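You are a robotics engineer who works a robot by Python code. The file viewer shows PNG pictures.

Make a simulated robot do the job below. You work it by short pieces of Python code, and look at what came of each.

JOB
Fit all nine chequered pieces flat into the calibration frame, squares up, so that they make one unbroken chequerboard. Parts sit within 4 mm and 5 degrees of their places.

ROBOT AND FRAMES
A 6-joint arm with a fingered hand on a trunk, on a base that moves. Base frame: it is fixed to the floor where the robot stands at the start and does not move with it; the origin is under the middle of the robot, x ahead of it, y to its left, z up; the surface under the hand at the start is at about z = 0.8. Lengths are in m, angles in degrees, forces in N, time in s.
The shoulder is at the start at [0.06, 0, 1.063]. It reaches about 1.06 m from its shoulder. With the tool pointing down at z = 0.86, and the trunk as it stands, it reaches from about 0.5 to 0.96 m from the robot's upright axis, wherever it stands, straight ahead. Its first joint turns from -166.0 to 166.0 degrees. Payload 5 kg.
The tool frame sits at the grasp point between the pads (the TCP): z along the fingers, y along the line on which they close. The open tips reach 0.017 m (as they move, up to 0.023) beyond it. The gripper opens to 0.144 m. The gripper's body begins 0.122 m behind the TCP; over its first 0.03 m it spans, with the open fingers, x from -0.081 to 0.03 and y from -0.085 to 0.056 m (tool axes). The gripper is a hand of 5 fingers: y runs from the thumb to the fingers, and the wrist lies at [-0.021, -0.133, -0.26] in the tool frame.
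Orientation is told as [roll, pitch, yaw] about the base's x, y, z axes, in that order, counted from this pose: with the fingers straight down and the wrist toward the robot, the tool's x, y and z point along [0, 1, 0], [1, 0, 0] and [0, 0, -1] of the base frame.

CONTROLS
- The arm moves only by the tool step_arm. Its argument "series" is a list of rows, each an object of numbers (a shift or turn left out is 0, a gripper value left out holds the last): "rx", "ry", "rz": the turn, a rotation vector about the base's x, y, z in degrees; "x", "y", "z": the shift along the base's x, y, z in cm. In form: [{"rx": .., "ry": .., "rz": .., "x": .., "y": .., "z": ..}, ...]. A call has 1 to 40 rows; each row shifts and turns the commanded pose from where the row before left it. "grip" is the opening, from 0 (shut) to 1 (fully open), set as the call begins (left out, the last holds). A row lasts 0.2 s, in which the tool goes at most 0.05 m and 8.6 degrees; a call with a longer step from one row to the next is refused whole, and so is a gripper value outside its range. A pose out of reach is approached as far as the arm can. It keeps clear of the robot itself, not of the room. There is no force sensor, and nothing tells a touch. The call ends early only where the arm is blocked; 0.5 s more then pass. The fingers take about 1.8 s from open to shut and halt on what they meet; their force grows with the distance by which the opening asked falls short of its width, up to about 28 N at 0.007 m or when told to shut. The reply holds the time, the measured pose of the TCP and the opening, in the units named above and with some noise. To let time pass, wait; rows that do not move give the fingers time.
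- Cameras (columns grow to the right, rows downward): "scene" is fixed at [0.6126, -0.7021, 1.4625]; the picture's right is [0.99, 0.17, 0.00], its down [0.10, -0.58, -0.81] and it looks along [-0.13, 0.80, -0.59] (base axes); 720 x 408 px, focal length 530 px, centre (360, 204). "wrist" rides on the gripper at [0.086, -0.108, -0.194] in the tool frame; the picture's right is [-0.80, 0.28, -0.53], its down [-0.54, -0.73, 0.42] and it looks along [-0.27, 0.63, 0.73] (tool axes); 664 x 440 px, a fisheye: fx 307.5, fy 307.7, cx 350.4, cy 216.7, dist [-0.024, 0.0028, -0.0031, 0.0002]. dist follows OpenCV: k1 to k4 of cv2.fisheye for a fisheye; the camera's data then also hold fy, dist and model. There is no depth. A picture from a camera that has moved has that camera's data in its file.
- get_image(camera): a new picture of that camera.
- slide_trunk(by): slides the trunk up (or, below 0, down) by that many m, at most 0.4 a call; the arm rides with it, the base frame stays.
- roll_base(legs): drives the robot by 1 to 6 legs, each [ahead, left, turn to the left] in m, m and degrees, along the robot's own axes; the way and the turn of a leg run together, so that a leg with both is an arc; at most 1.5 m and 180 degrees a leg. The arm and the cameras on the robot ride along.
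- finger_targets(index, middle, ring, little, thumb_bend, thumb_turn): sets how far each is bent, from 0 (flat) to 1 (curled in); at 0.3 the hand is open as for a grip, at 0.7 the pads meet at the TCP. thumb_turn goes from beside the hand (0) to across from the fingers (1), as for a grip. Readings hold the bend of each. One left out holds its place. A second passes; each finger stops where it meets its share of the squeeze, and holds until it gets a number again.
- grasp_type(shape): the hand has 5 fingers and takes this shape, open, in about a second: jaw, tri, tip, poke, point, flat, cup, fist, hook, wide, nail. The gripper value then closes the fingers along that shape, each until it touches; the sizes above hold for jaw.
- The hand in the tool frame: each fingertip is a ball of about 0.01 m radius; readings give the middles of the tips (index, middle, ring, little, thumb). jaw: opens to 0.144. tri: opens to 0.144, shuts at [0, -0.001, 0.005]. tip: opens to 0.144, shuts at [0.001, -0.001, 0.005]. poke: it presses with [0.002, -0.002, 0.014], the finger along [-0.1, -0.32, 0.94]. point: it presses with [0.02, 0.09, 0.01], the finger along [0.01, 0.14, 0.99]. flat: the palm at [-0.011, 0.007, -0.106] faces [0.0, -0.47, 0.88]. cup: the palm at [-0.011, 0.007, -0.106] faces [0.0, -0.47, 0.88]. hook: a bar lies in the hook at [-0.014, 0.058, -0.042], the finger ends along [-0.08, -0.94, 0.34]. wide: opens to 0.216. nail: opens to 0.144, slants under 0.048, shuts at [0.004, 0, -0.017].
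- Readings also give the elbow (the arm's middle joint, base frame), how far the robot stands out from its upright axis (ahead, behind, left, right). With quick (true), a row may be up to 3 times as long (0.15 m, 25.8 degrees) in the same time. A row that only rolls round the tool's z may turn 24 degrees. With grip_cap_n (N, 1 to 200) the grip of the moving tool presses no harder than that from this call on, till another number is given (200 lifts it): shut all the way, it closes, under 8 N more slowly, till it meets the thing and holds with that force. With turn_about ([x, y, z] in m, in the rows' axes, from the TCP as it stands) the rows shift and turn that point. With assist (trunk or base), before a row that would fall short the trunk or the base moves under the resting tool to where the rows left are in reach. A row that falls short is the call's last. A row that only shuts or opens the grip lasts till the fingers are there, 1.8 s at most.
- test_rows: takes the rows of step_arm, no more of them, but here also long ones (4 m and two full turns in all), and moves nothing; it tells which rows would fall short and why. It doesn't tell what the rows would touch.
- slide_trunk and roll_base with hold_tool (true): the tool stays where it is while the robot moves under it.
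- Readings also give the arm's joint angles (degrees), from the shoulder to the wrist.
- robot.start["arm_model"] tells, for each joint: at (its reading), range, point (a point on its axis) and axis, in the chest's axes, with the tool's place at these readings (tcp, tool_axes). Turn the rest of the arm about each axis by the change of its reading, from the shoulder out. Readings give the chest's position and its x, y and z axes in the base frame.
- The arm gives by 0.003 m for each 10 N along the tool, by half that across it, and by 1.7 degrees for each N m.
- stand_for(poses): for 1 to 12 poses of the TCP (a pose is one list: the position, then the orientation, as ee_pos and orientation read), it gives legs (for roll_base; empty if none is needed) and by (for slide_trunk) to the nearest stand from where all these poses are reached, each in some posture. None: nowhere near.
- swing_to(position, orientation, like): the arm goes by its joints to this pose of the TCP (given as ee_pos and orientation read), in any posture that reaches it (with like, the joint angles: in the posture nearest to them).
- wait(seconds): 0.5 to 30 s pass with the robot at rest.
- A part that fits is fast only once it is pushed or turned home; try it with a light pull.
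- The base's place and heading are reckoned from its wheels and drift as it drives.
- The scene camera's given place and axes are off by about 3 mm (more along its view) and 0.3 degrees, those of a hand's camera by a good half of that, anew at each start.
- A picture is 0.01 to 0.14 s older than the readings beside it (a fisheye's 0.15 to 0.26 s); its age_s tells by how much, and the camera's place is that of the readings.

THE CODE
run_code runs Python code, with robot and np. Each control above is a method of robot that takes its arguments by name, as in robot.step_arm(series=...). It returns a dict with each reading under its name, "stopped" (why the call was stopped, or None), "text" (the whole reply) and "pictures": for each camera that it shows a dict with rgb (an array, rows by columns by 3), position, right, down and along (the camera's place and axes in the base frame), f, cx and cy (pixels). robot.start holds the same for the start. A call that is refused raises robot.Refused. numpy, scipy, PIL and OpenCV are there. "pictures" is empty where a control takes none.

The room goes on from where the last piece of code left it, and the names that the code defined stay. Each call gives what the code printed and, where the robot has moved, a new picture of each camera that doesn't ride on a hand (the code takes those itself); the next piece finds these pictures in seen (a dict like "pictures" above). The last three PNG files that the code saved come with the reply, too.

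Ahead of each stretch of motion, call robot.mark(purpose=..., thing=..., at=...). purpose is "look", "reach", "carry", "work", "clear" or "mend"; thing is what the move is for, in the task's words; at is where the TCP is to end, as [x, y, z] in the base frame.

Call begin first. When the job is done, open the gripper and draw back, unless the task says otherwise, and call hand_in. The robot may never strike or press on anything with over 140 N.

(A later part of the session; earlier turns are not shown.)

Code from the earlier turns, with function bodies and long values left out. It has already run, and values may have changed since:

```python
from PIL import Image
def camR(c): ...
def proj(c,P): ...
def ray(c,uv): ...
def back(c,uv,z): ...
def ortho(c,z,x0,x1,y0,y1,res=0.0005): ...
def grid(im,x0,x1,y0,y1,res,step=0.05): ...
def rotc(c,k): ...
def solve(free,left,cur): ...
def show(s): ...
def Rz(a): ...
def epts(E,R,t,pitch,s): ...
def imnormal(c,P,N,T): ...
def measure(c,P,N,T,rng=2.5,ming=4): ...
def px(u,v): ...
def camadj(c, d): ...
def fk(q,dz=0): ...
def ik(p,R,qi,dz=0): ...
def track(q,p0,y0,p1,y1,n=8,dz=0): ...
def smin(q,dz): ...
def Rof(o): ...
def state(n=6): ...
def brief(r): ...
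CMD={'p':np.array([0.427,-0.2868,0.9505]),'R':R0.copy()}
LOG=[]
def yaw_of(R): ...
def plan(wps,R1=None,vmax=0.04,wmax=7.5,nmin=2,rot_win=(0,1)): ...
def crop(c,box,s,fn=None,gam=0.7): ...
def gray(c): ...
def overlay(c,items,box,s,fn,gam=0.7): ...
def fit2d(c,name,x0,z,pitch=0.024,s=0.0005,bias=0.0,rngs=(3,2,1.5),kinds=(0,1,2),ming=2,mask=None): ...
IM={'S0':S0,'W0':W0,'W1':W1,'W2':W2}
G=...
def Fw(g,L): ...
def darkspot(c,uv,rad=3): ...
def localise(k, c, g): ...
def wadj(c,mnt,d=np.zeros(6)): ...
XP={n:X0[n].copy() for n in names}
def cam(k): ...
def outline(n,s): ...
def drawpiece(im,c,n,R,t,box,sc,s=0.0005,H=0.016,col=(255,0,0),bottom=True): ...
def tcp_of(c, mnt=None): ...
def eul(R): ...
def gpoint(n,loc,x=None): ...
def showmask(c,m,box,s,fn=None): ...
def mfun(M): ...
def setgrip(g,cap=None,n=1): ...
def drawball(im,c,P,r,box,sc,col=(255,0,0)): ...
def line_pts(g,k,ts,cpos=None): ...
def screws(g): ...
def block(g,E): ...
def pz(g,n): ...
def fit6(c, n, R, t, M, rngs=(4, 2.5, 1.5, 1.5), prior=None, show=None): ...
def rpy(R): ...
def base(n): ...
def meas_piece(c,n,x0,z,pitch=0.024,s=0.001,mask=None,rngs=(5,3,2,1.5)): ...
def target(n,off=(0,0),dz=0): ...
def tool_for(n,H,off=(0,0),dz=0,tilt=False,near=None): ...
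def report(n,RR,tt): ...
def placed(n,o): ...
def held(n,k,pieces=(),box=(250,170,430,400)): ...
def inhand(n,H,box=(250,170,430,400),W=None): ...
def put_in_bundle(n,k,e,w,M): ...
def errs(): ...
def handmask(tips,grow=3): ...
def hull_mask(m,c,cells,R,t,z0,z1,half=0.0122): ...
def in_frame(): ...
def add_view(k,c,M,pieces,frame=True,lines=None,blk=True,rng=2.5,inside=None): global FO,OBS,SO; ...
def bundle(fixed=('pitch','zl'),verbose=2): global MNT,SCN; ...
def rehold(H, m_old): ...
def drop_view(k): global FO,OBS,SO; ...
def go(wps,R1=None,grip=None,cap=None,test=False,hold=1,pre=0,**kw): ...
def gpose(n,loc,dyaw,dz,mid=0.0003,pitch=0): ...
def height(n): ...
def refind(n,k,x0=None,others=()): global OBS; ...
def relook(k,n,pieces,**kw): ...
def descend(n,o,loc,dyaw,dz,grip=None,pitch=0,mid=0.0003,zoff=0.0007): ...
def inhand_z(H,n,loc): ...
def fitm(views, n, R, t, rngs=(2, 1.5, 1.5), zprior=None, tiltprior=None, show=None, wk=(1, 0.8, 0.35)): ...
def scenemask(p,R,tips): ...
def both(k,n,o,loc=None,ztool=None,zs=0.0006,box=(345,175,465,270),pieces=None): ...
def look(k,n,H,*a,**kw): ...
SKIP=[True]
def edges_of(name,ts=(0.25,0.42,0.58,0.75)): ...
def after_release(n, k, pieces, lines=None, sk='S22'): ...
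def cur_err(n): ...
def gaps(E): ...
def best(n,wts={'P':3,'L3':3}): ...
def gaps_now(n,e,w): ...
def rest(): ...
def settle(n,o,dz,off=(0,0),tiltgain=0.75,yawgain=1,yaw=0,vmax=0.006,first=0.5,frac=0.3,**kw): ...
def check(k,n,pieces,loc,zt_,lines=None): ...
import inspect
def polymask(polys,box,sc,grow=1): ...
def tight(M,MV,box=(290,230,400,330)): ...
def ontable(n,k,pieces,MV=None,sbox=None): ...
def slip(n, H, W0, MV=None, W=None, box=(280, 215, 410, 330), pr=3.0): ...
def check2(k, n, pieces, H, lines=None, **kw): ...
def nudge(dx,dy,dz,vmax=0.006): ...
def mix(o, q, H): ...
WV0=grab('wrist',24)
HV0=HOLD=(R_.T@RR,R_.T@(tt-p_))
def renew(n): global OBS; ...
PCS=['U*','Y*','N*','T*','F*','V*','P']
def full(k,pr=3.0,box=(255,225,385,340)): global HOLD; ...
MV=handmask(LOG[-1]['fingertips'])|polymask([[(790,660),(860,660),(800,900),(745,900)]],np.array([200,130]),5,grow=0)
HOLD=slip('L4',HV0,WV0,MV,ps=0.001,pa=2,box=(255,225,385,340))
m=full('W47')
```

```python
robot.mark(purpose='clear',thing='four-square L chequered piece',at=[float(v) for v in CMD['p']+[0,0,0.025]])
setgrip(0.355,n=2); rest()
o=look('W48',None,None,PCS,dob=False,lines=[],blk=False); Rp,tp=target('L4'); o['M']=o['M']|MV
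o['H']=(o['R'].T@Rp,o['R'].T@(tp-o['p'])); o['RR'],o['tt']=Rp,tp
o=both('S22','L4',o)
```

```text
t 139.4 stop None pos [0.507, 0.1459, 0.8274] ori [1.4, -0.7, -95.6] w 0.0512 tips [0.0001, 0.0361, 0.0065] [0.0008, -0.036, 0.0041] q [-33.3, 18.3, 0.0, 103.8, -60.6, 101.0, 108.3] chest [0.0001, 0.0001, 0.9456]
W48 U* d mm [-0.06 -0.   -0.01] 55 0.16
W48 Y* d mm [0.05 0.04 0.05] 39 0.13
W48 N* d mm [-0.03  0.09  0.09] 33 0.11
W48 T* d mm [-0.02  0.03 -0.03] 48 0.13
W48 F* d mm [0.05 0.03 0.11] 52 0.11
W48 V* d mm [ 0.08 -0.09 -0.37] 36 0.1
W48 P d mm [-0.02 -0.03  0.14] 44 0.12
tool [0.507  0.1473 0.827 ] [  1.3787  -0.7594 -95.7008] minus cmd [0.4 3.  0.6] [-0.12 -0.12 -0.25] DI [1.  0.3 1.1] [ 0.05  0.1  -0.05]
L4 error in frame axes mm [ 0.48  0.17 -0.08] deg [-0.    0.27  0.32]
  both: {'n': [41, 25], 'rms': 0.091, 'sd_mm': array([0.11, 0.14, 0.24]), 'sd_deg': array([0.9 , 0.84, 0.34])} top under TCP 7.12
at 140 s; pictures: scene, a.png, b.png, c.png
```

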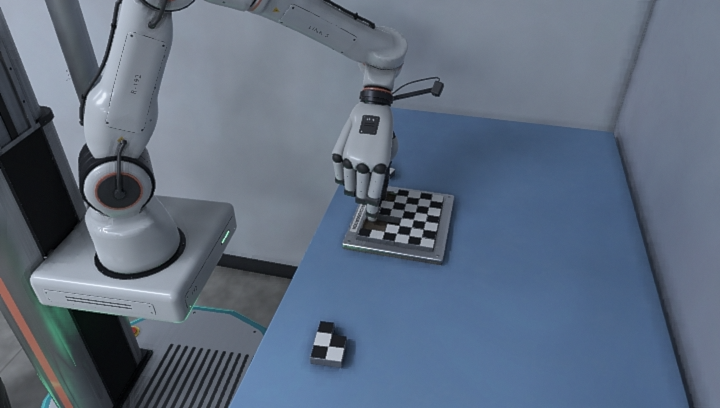

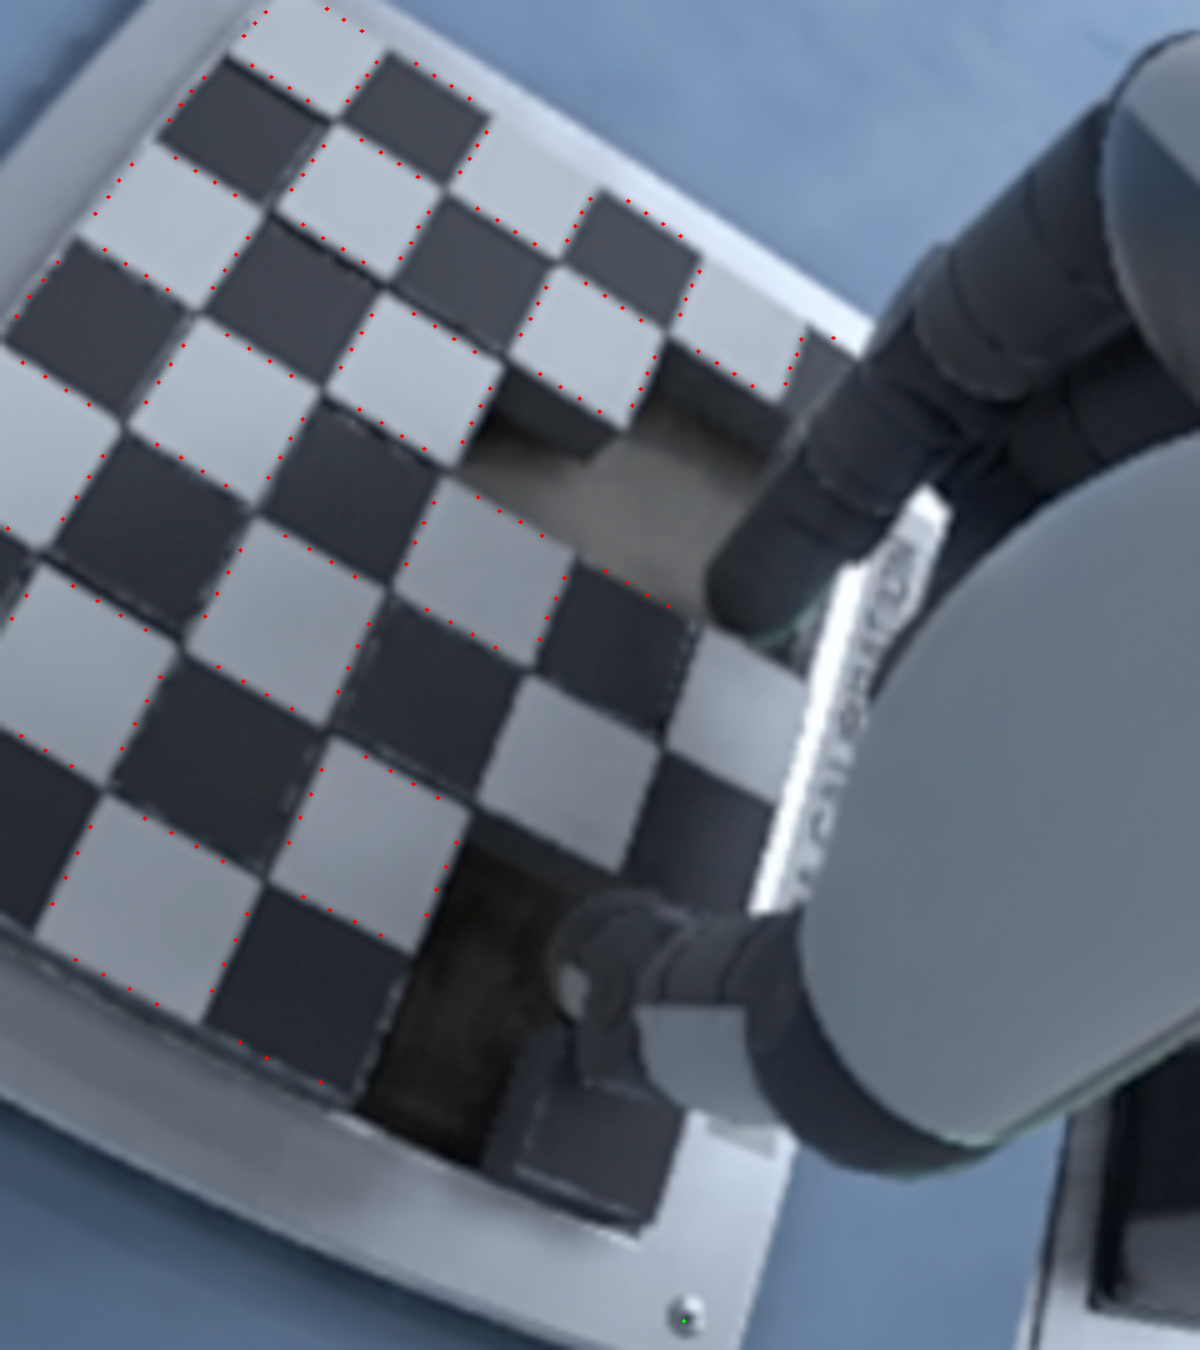

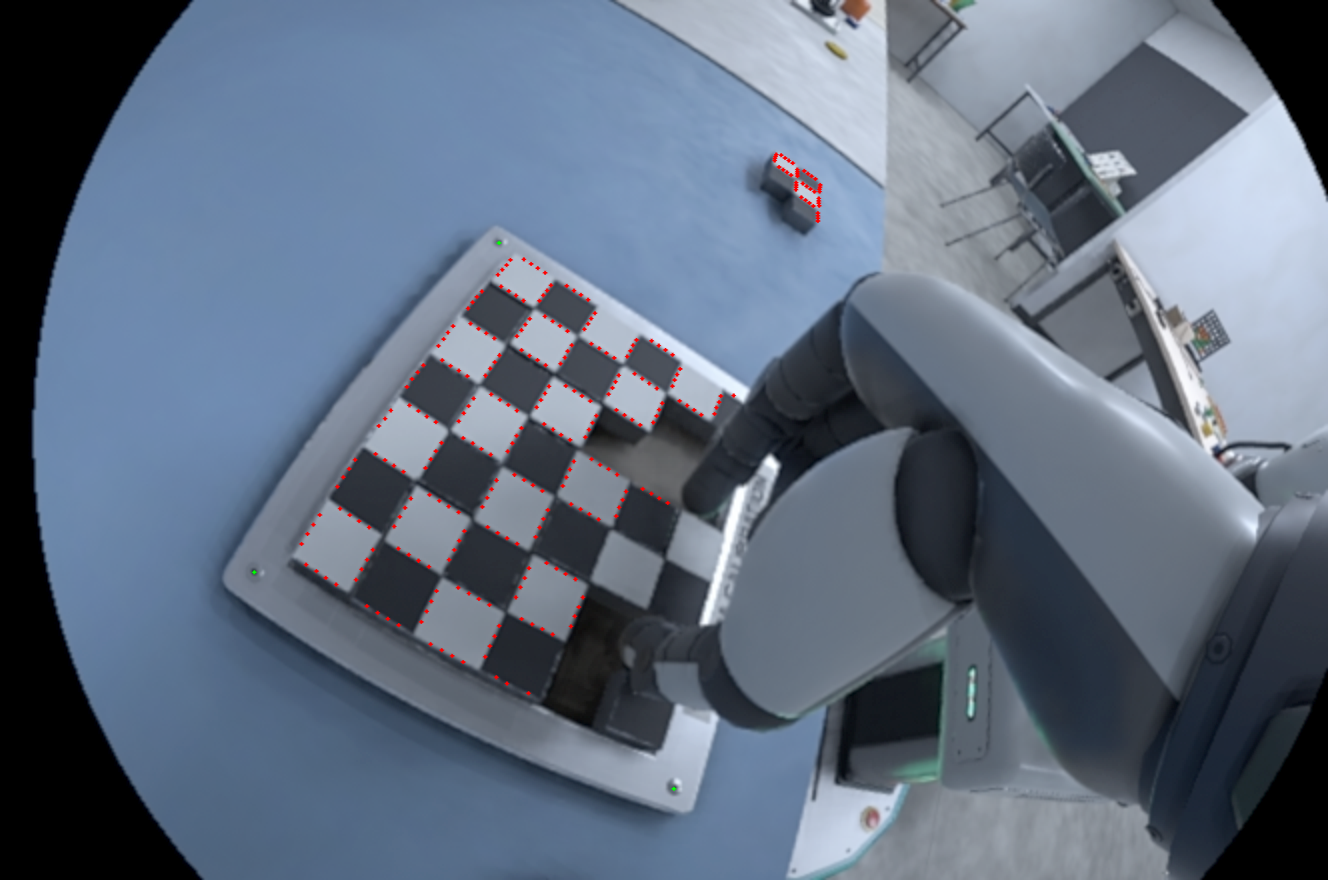

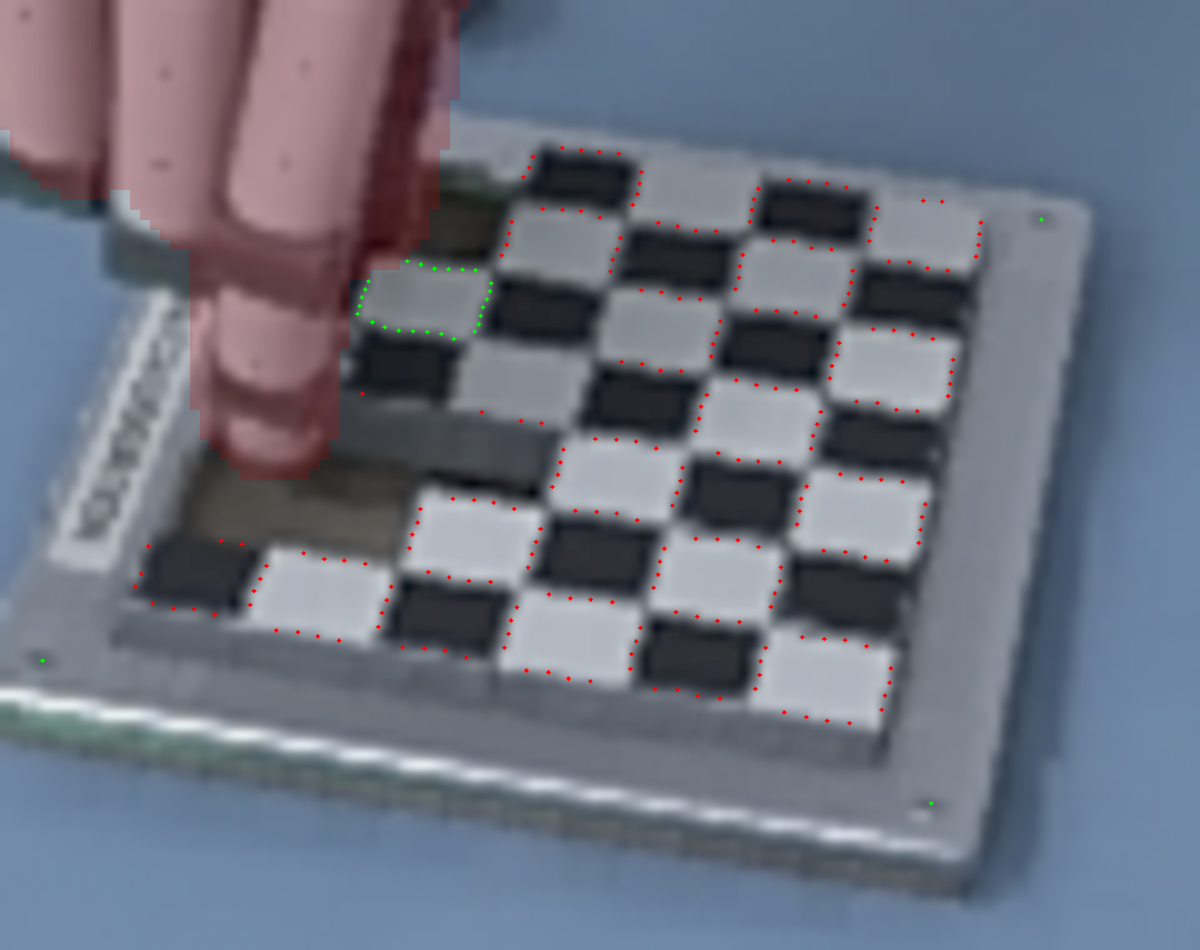

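```python
put_in_bundle('L4','W48',o['e'],o['w'],o['M']); errs(); best('L3')
CUR='L3'; LOC=(0.2,0.5); MV=None
pg,Rg=gpose('L3',LOC,-90,0.0065,pitch=-2.6); print(pg,eul(Rg))
hov=pg+[0,0,0.022]-np.array([0.0,0.0028,0.0003])
p1=CMD['p']+[0,0,0.024]
ppl=target('L3')[1]+target('L3')[0]@np.r_[np.array(LOC)*0.024,0.0065]; print(ppl)
go([p1,hov+[0,-0.03,0.015],hov,pg],Rg,test=True)
cS=cam('S22')
def back(c,uv,z):
    d=c['along']+c['right']*(uv[0]-c['cx'])/c['f']+c['down']*(uv[1]-c['cy'])/c['f']; return c['position']+d*(z-c['position'][2])/d[2]
for uv in((378,107),(615,131)): print(back(cS,uv,0.8))
print('wrist',pg+Rg@np.array([-0.021,-0.133,-0.26]),'cam',pg+Rg@np.array([0.086,-0.108,-0.194]))
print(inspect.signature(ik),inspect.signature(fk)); print([ (j['range']) for j in robot.start['arm_model']['joints']] if 'joints' in robot.start['arm_model'] else robot.start['arm_model'])
```

```text
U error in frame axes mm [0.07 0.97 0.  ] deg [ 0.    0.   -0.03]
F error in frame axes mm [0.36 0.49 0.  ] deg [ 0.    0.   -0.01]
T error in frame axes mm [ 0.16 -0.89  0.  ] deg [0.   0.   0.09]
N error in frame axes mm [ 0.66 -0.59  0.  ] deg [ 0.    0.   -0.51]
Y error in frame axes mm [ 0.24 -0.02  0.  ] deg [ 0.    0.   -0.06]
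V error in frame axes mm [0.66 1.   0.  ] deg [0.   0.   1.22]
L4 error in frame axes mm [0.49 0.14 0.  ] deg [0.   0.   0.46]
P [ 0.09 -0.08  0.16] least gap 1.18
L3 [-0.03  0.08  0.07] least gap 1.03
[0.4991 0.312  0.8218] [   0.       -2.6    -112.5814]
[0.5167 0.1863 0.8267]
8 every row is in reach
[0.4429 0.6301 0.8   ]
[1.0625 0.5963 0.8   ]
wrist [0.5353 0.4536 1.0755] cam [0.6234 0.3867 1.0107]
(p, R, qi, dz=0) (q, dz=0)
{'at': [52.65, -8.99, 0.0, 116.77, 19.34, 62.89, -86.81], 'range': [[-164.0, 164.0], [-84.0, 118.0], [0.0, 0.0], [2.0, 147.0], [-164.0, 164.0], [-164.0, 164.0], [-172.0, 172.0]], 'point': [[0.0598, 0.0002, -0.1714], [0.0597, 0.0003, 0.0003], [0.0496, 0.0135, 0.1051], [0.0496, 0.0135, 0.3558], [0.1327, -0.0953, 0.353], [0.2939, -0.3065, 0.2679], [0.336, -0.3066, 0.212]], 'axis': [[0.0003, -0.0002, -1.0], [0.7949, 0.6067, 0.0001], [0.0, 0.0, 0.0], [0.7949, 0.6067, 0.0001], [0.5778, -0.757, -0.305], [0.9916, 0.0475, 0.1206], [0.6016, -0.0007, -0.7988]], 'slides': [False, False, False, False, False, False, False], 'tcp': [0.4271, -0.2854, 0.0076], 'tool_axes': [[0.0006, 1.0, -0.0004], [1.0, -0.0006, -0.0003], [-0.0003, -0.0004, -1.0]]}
at 140 s; pictures: scene
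```

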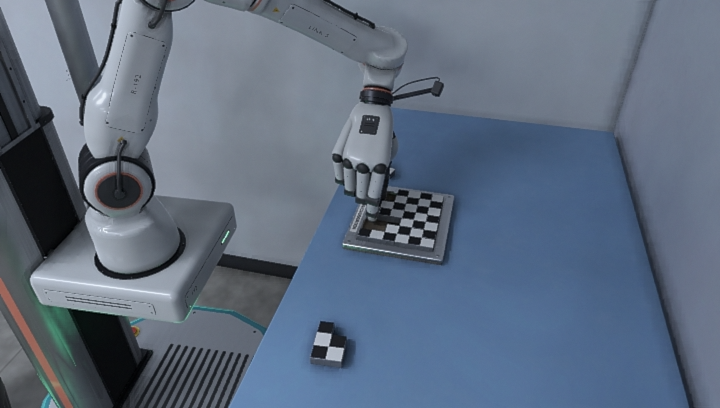

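```python
go([p1],CMD['R'],vmax=0.012,hold=0)
robot.mark(purpose='reach',thing='small L chequered piece',at=[float(v) for v in pg])
go([(p1+hov)/2+[0,0,0.01],hov+[0,-0.02,0.006],hov],Rg,grip=0.44,hold=0); rest()
SKIP[0]=False
o=look('W49',None,None,['L3','U*','Y*','V*','L4*','F*'],dob=False,lines=[],blk=False)
```

```text
t 140.7 stop None pos [0.5061, 0.1466, 0.8501] ori [1.4, -0.6, -95.6] w 0.052 tips [0.0001, 0.0361, 0.0065] [0.0003, -0.0363, 0.004] q [-33.3, 16.6, 0.0, 102.5, -62.0, 104.5, 105.2] chest [0.0008, 0.0019, 0.9469]
   cmd [0.5066 0.1443 0.8504] yaw -95.45 meas-cmd mm [-0.5  2.3 -0.3] rows 3
t 142.4 stop None pos [0.4985, 0.3116, 0.8426] ori [0.1, -2.9, -112.9] w 0.0615 tips [0.0, 0.0415, 0.0053] [0.0001, -0.0433, 0.0039] q [-43.7, 39.5, 0.0, 69.6, -67.7, 137.6, 104.6] chest [0.0005, 0.0017, 0.946]
   cmd [0.4991 0.3092 0.8435] yaw -112.58 meas-cmd mm [-0.6  2.4 -0.9] rows 6
W49 L3 d mm [0.08 0.13 0.09] 37 0.13
W49 U* d mm [-0.03 -0.08 -0.06] 52 0.2
W49 Y* d mm [ 0.17 -0.02  0.26] 32 0.18
W49 V* d mm [ 0.02 -0.09 -0.51] 36 0.12
W49 L4* d mm [-0.   -0.15  0.3 ] 32 0.14
W49 F* d mm [0.24 0.18 0.44] 52 0.18
tool [0.4988 0.3129 0.8431] [   0.0143   -2.6678 -112.7103] minus cmd [-0.3  3.7 -0.4] [ 0.01 -0.07 -0.13] DI [-0.3 -0.5  0.7] [-0.01  0.06  0.05]
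at 143 s; pictures: scene, a.png, b.png
```

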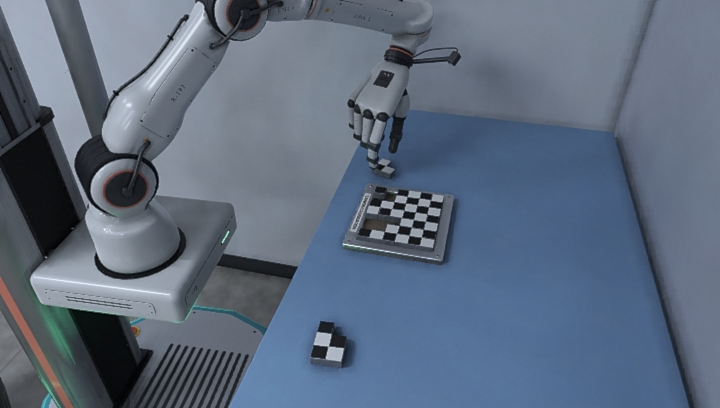

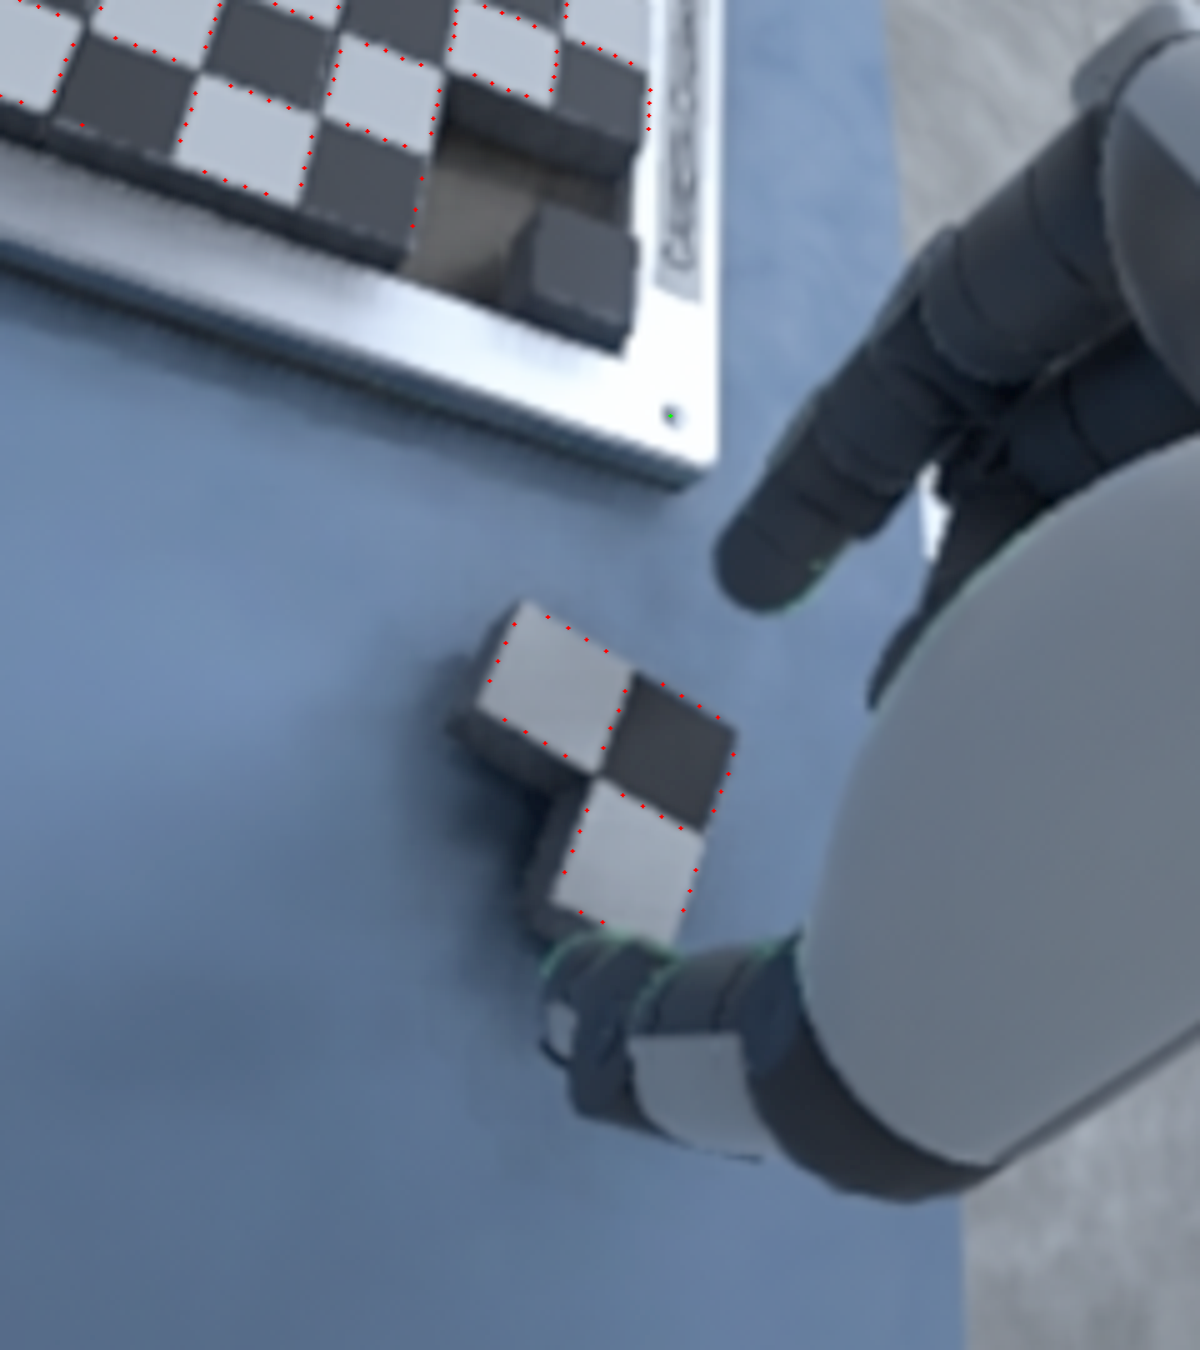

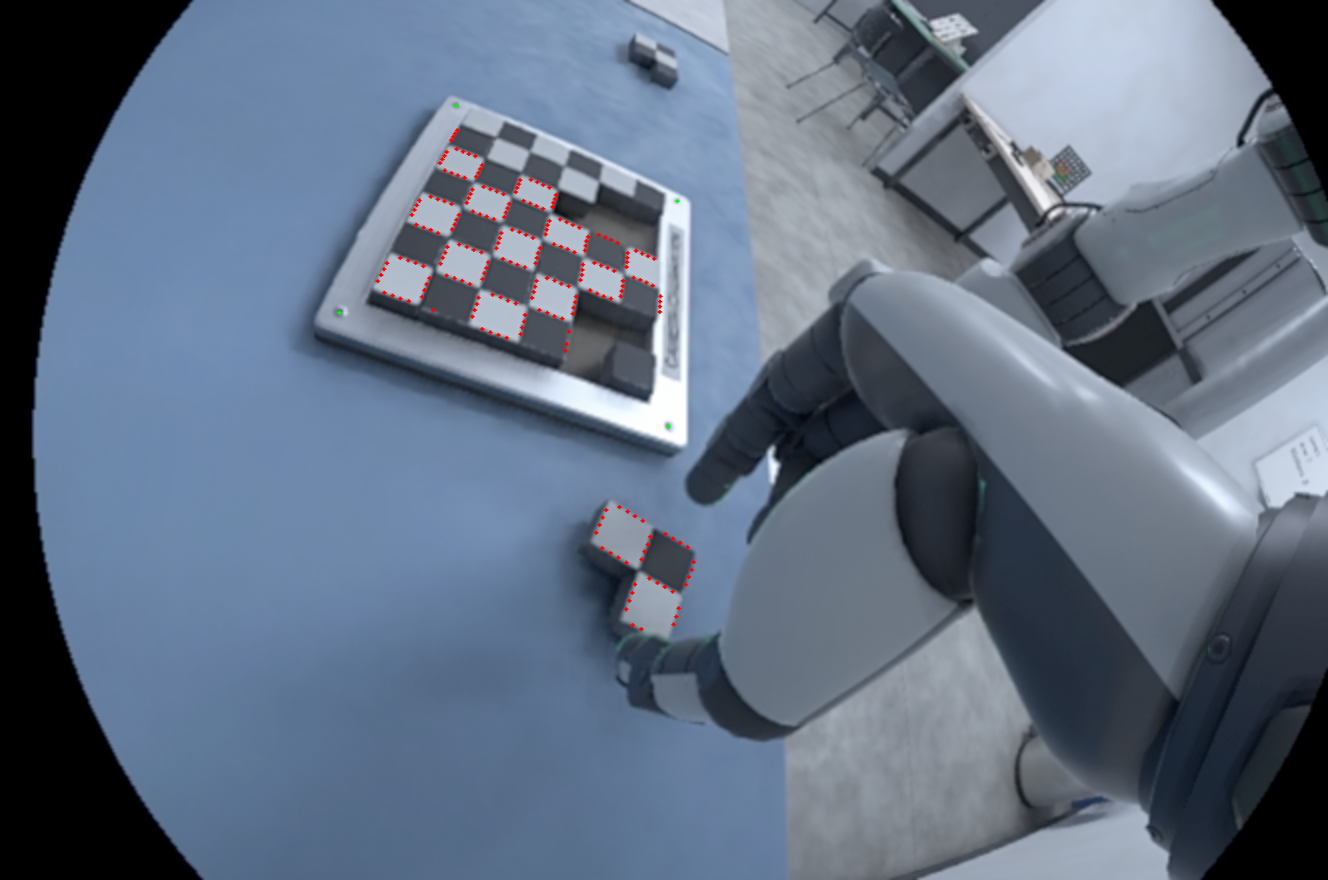

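```python
LOC=(0.16,0.5)
descend('L3',o,LOC,-90,0.0065,pitch=-2.6,mid=0.0006,zoff=0.0); rest()
def height2(n,k,pieces):
    o=look(k,None,None,pieces,dob=False,lines=[],blk=False); p,R=o['p'],o['R']; x=XP[n]
    print('TCP over top %.2f (reading %.2f)'%((p[2]-G['zt'])*1000,(LOG[-1]['ee_pos'][2]-G['zt'])*1000))
    print('tips in piece mm',[np.round((p+R@np.array(LOG[-1]['fingertips'][i])-np.r_[x[:2],G['zt']])@Rz(x[2])*1000,1) for i in (0,4)]); return o
o=height2('L3','W50',['L3','U*','Y*','V*','L4*','F*']); height('L3')
```

```text
descend mm [ -0.4  -0.1 -21.8] to [0.4984 0.3128 0.8217]
t 144.1 stop None pos [0.4994, 0.3116, 0.8213] ori [0.0, -2.7, -112.8] w 0.0615 tips [0.0, 0.0415, 0.0053] [0.0001, -0.0433, 0.0039] q [-43.6, 40.5, 0.0, 70.8, -64.5, 133.2, 108.2] chest [0.0005, 0.0017, 0.9459]
   cmd [0.4987 0.309  0.8217] yaw -112.45 meas-cmd mm [ 0.7  2.6 -0.4] rows 6
W50 L3 d mm [ 0.04  0.1  -0.04] 40 0.13
W50 U* d mm [-0.   -0.09  0.01] 52 0.19
W50 Y* d mm [ 0.16 -0.03  0.26] 32 0.18
W50 V* d mm [ 0.12 -0.12 -0.26] 36 0.12
W50 L4* d mm [-0.04  0.04 -0.13] 32 0.15
W50 F* d mm [0.26 0.15 0.35] 51 0.19
tool [0.5    0.313  0.8222] [   0.0115   -2.6684 -112.6965] minus cmd [1.3 3.9 0.5] [ 0.03 -0.14 -0.24] DI [0.4 0.8 0.1] [0.1  0.01 0.05]
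TCP over top 7.01 (reading 6.07)
tips in piece mm [array([  5. , -28. ,   3.6]), array([ 5.3, 56.7,  1.1])]
TCP over top mm: by picture 6.7, by reading 6.1, by camera pose 7.0
tips in piece mm [array([  5.1, -28.1,   3.7]), array([ 5.2, 56.6,  1. ])]
at 145 s; pictures: scene, a.png, b.png
```

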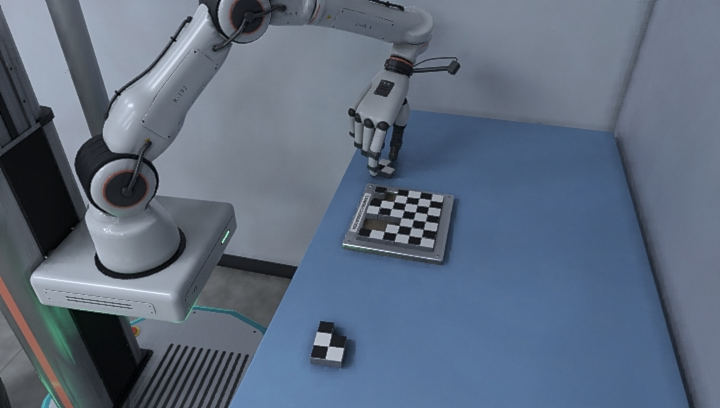

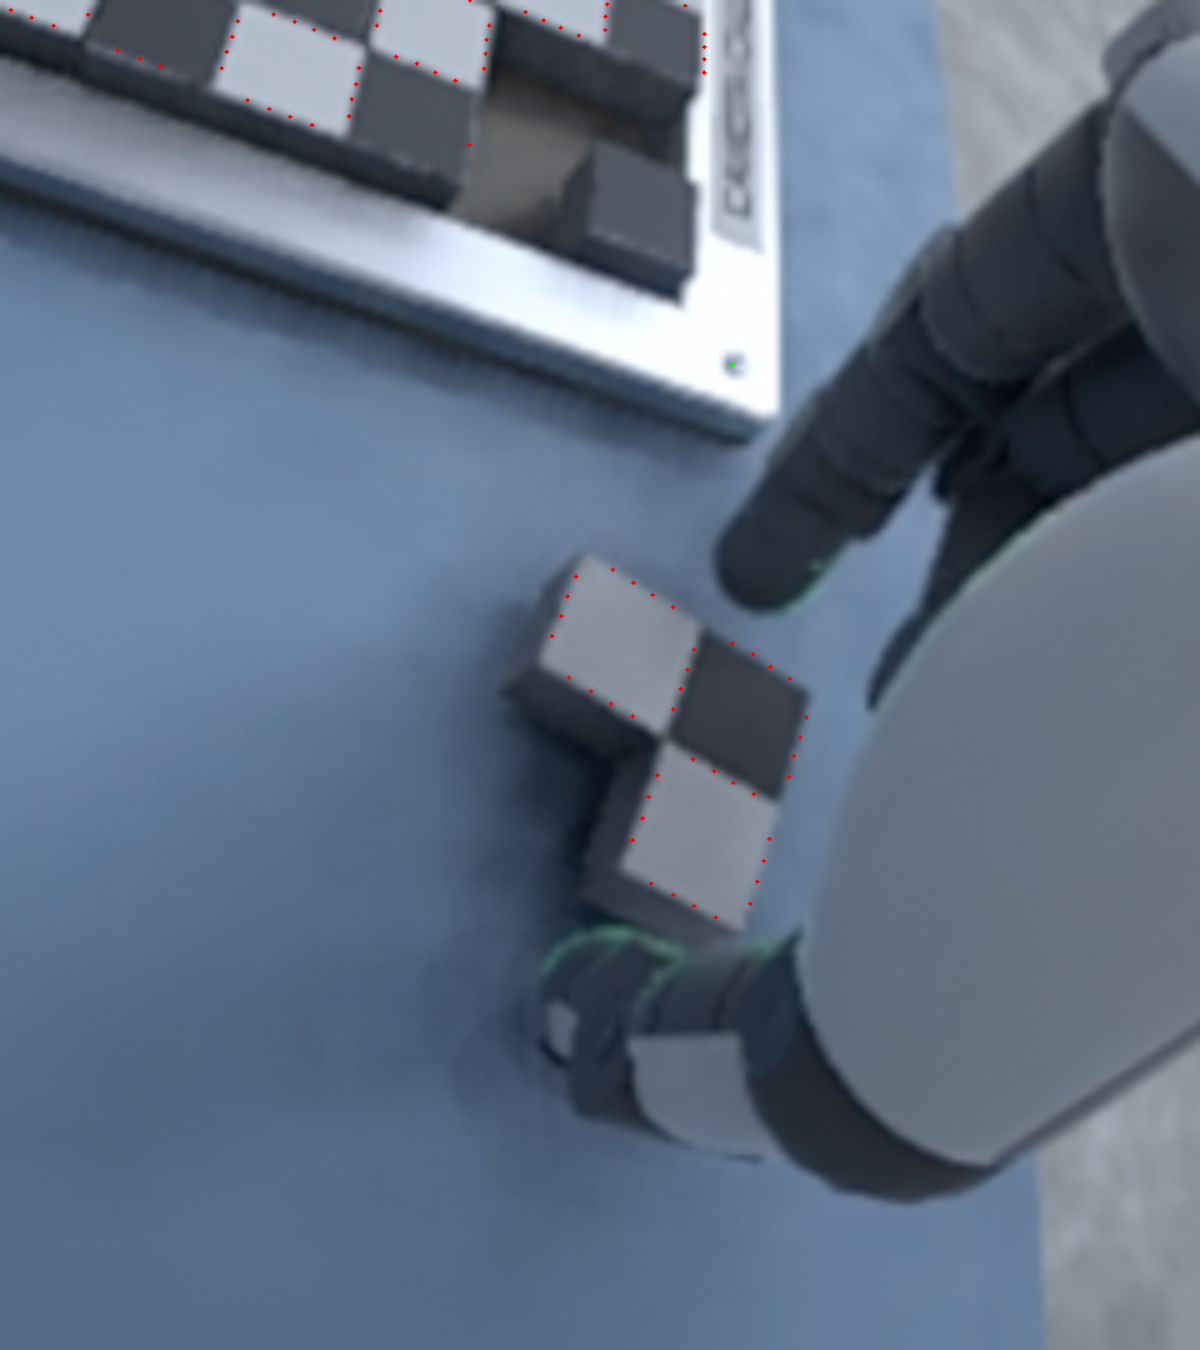

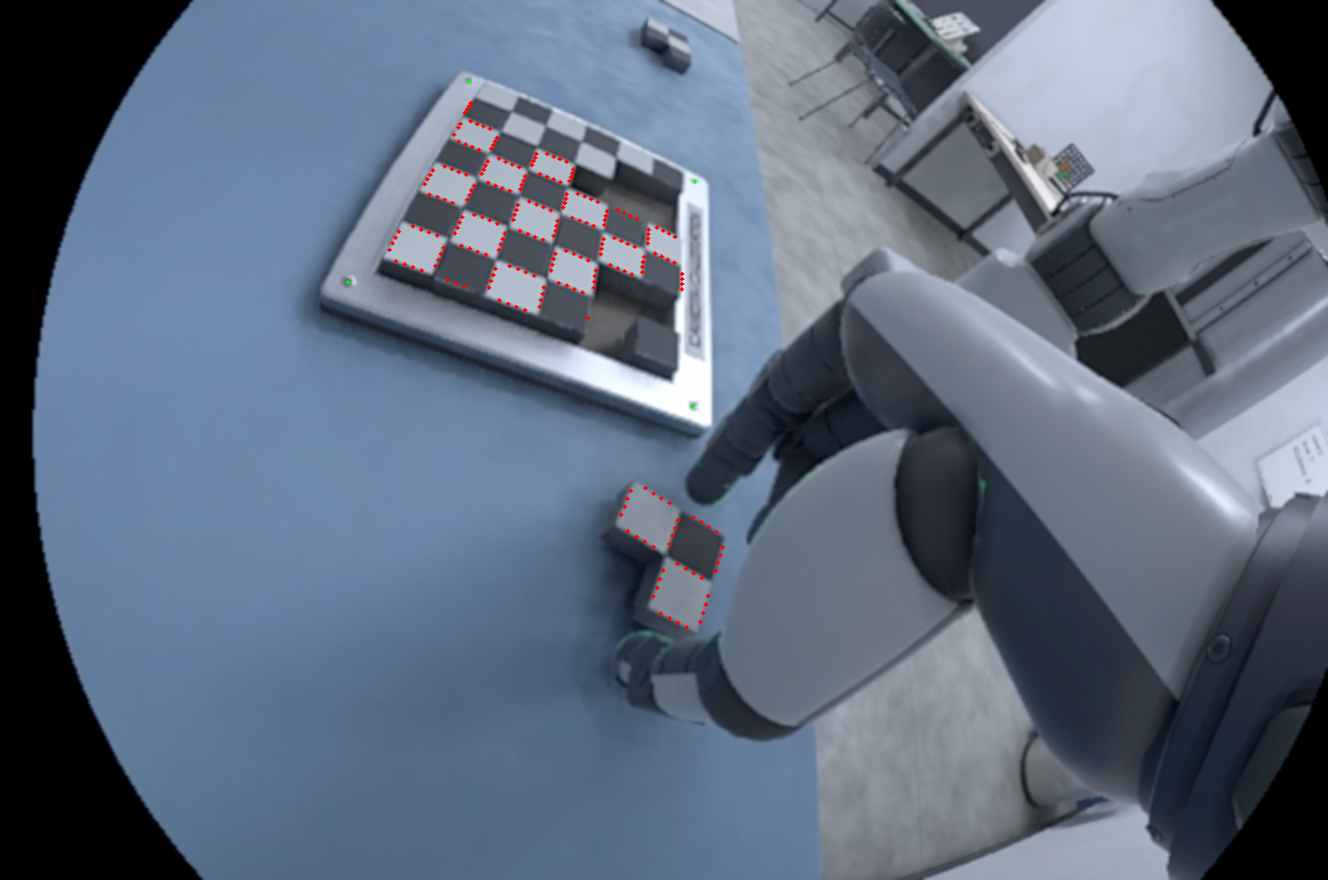

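```python
setgrip(0,10); rest(); HOLD,Wg,Mg=held('L3','Wg'); Image.open('a.png').save('d.png')
HT=ontable('L3','W51',['U*','Y*','V*','L4*','F*'])
```

```text
t 145.9 stop None pos [0.4994, 0.3116, 0.8213] ori [0.0, -2.7, -112.8] w 0.0456 tips [0.0002, 0.03, 0.0052] [0.0001, -0.0343, 0.0045] q [-43.6, 40.5, 0.0, 70.9, -64.5, 133.2, 108.2] chest [0.0005, 0.0017, 0.9459]
tool [0.4996 0.312  0.8224] [   0.0568   -2.7354 -112.7564] piece [ -0.14  -0.05 -22.79] top over its rest mm 0.18 moved [ 0.   0.4 -0.3] {'n': 53, 'rms': 0.076, 'sd_mm': array([0.6 , 0.43, 1.03]), 'sd_deg': array([1.2 , 0.75, 0.55])}
tips in piece mm [array([  5.4, -18.9,   2.1]), array([ 5.2, 44.9,  1.1])]
W51 U* d mm [-0.   -0.02  0.03] 53 0.22
W51 Y* d mm [ 0.12 -0.11  0.18] 32 0.13
W51 V* d mm [ 0.11 -0.05 -0.2 ] 36 0.12
W51 L4* d mm [-0.02  0.18 -0.16] 32 0.14
W51 F* d mm [0.25 0.12 0.25] 52 0.2
tool [0.5001 0.3134 0.8227] [   0.0577   -2.6061 -112.7146] minus cmd [1.4 4.4 1. ] [ 0.07 -0.07 -0.26] DI [0.3 1.1 0.6] [ 0.12 -0.05  0.04]
[0.39 1.73 0.01] [  0.    -0.   -22.74] {'n': [53], 'rms': 0.066, 'sd_mm': array([0.14, 0.13, 0.2 ]), 'sd_deg': array([0.1 , 0.1 , 0.31])}
[ 0.35  1.34 -0.  ] [ -0.     0.   -22.78] {'n': [37], 'rms': 0.102, 'sd_mm': array([0.33, 0.52, 0.2 ]), 'sd_deg': array([0.1 , 0.1 , 1.27])}
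[ 0.33  1.67 -0.11] [ -0.     0.01 -22.75] {'n': [53, 37], 'rms': 0.087, 'sd_mm': array([0.13, 0.11, 0.16]), 'sd_deg': array([0.1, 0.1, 0.3])}
tips in piece mm [array([  5.7, -18.5,   2.7]), array([ 5.4, 45.3,  1.7])] TCP over top 7.47
at 146 s; pictures: scene, b.png, a.png, c.png
```

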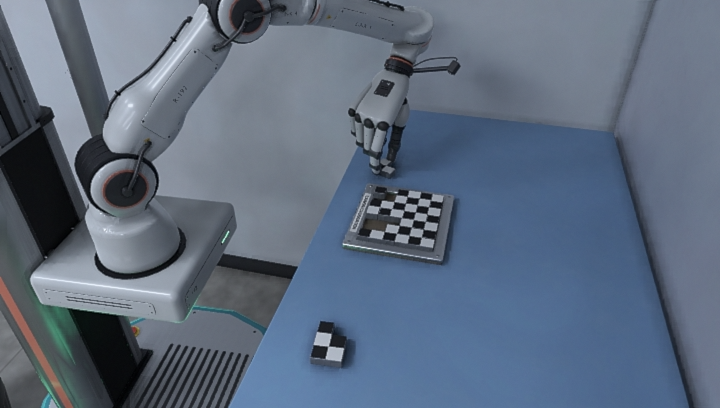

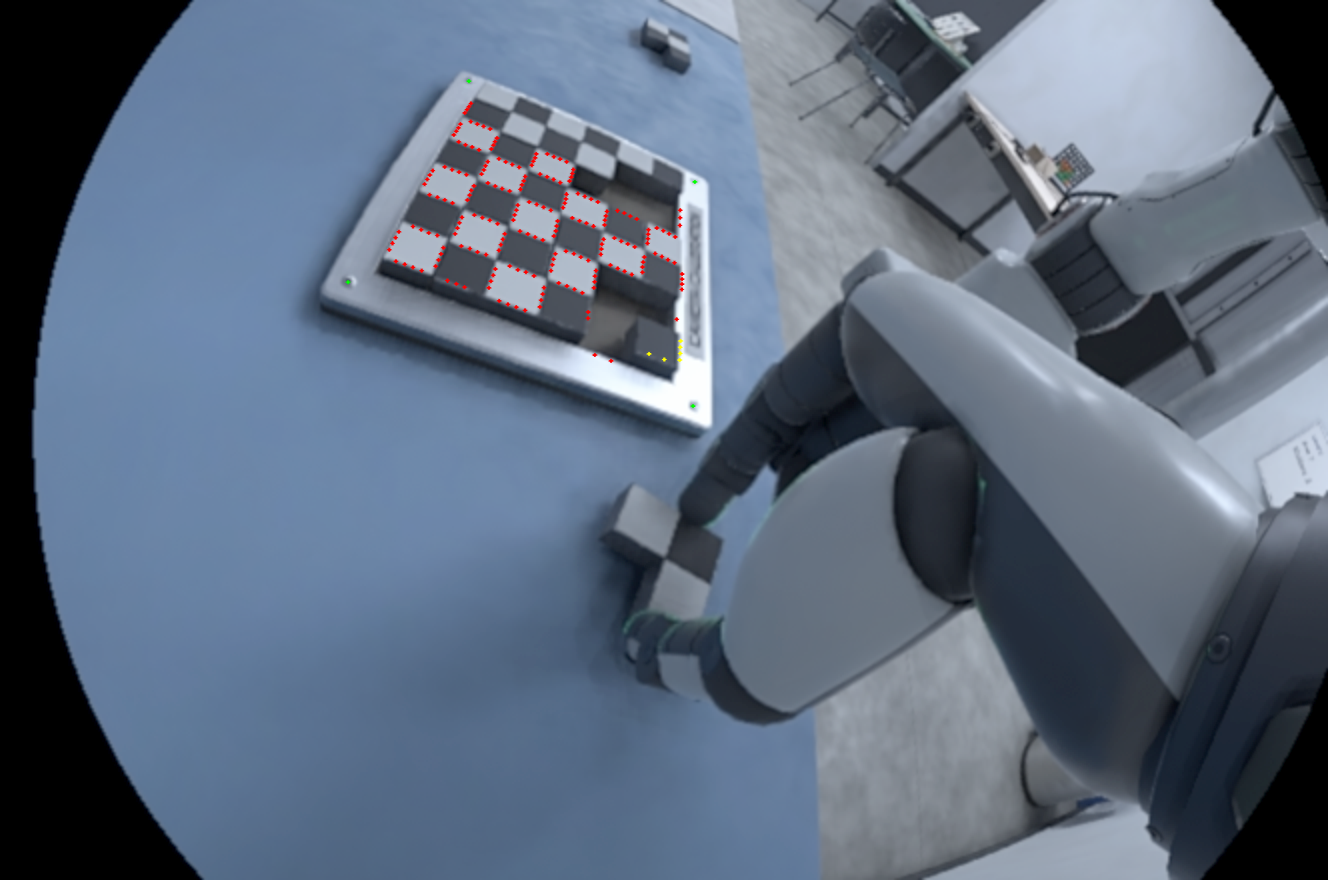

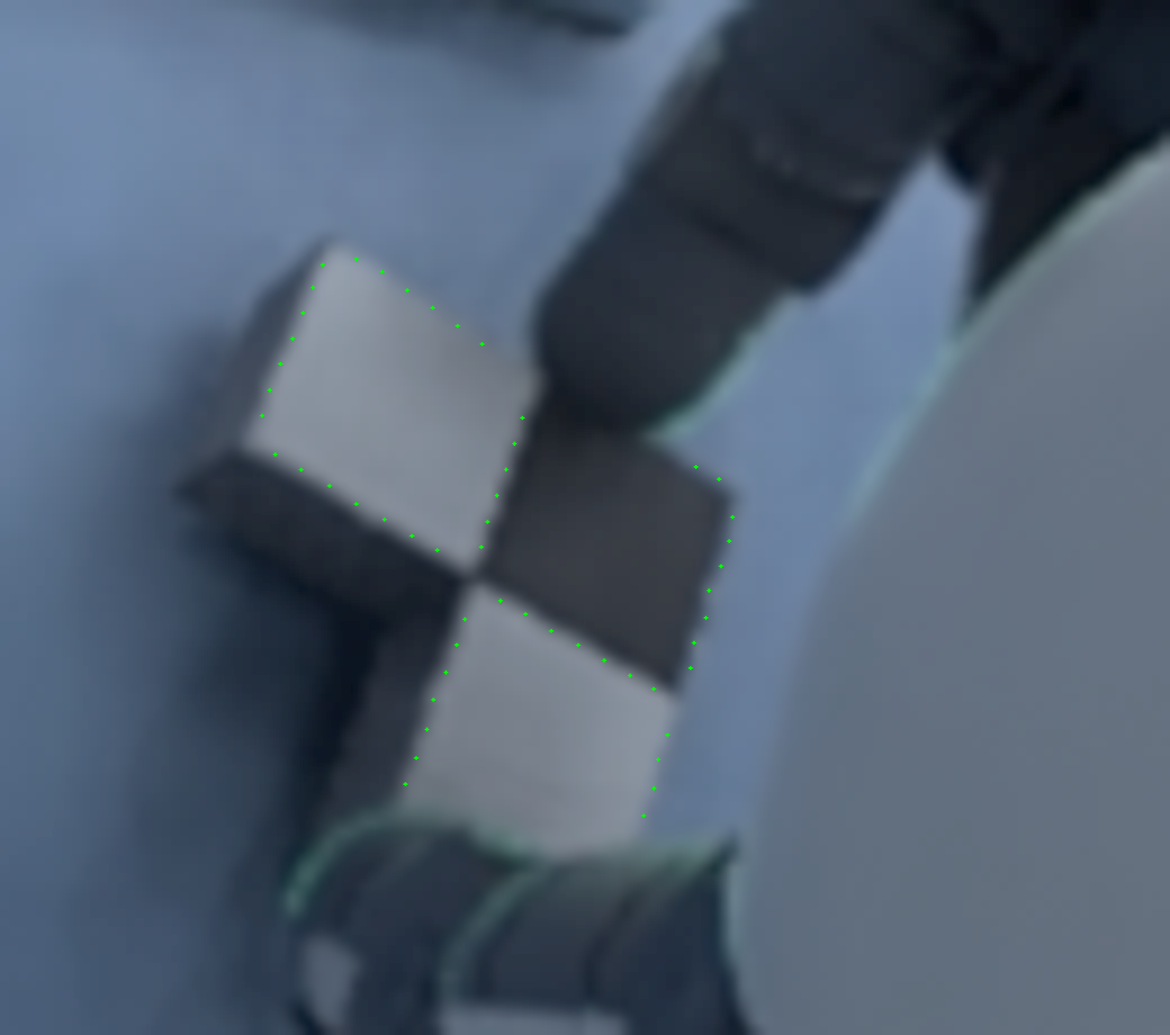

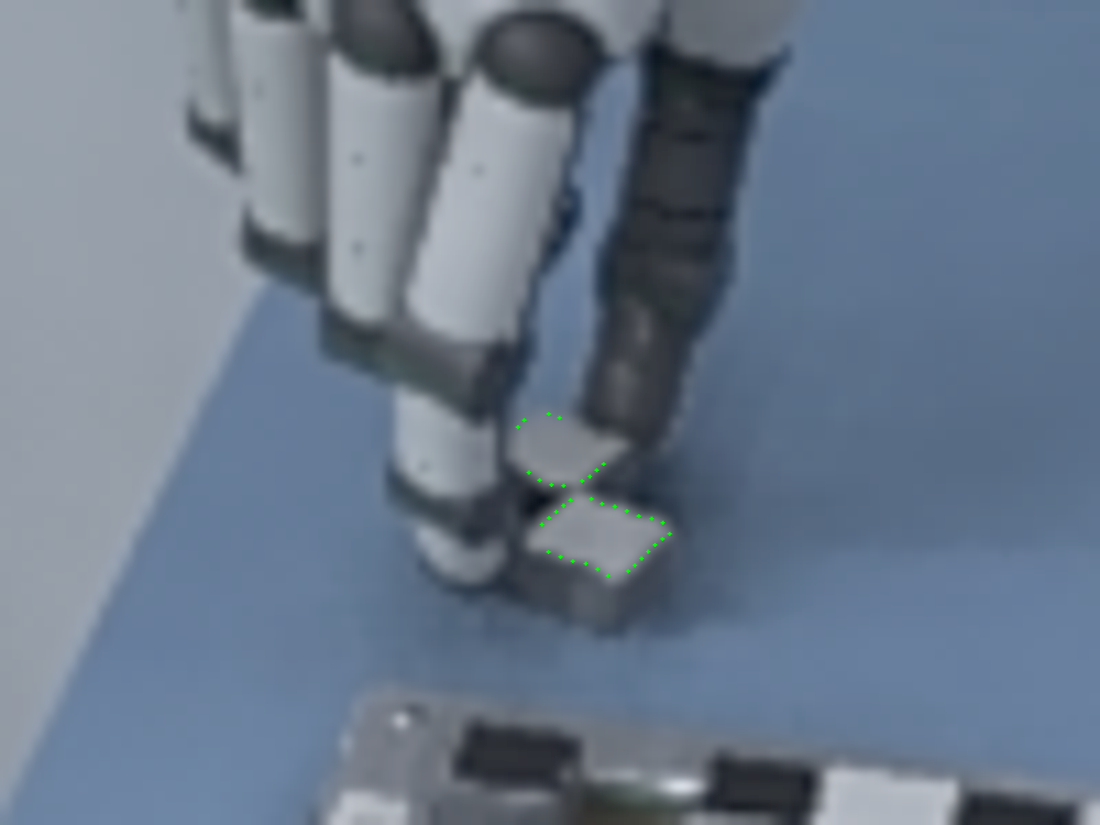

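```python
print(LOG[-1]['fingertips'][0],LOG[-1]['fingertips'][4],LOG[-1]['width'])
HV0=HOLD=HT; WV0=IM['W51']; BOX=(285,225,395,325)
pt,Rt=tool_for('L3',HOLD,(0,0),0.0115,tilt=True); print(pt,eul(Rt))
robot.mark(purpose='carry',thing='small L chequered piece',at=[float(v) for v in pt])
go([CMD['p']+[0,0,0.012]],CMD['R'],vmax=0.006,hold=0); rest()
H2=slip('L3',HV0,WV0,None,ps=0.001,pa=2,box=BOX)
```

```text
[0.0003, 0.0308, 0.0063] [0.0001, -0.033, 0.0044] 0.0414
[0.5161 0.1869 0.8393] [ 0.0619 -2.6041 -4.5757]
t 147.4 stop None pos [0.4995, 0.3111, 0.8337] ori [0.0, -2.7, -112.8] w 0.0414 tips [0.0003, 0.0308, 0.0063] [0.0001, -0.033, 0.0044] q [-43.6, 39.7, 0.0, 70.4, -65.9, 135.2, 106.4] chest [0.0005, 0.0017, 0.9459]
   cmd [0.4987 0.309  0.8337] yaw -112.45 meas-cmd mm [ 0.8  2.1 -0. ] rows 3
slip in tool mm [-0.14  0.04  0.21] deg [-0.18 -0.41  0.23] sd [0.43 0.35 0.2 ] n 53 rms 0.055
at 148 s; pictures: scene, a.png
```

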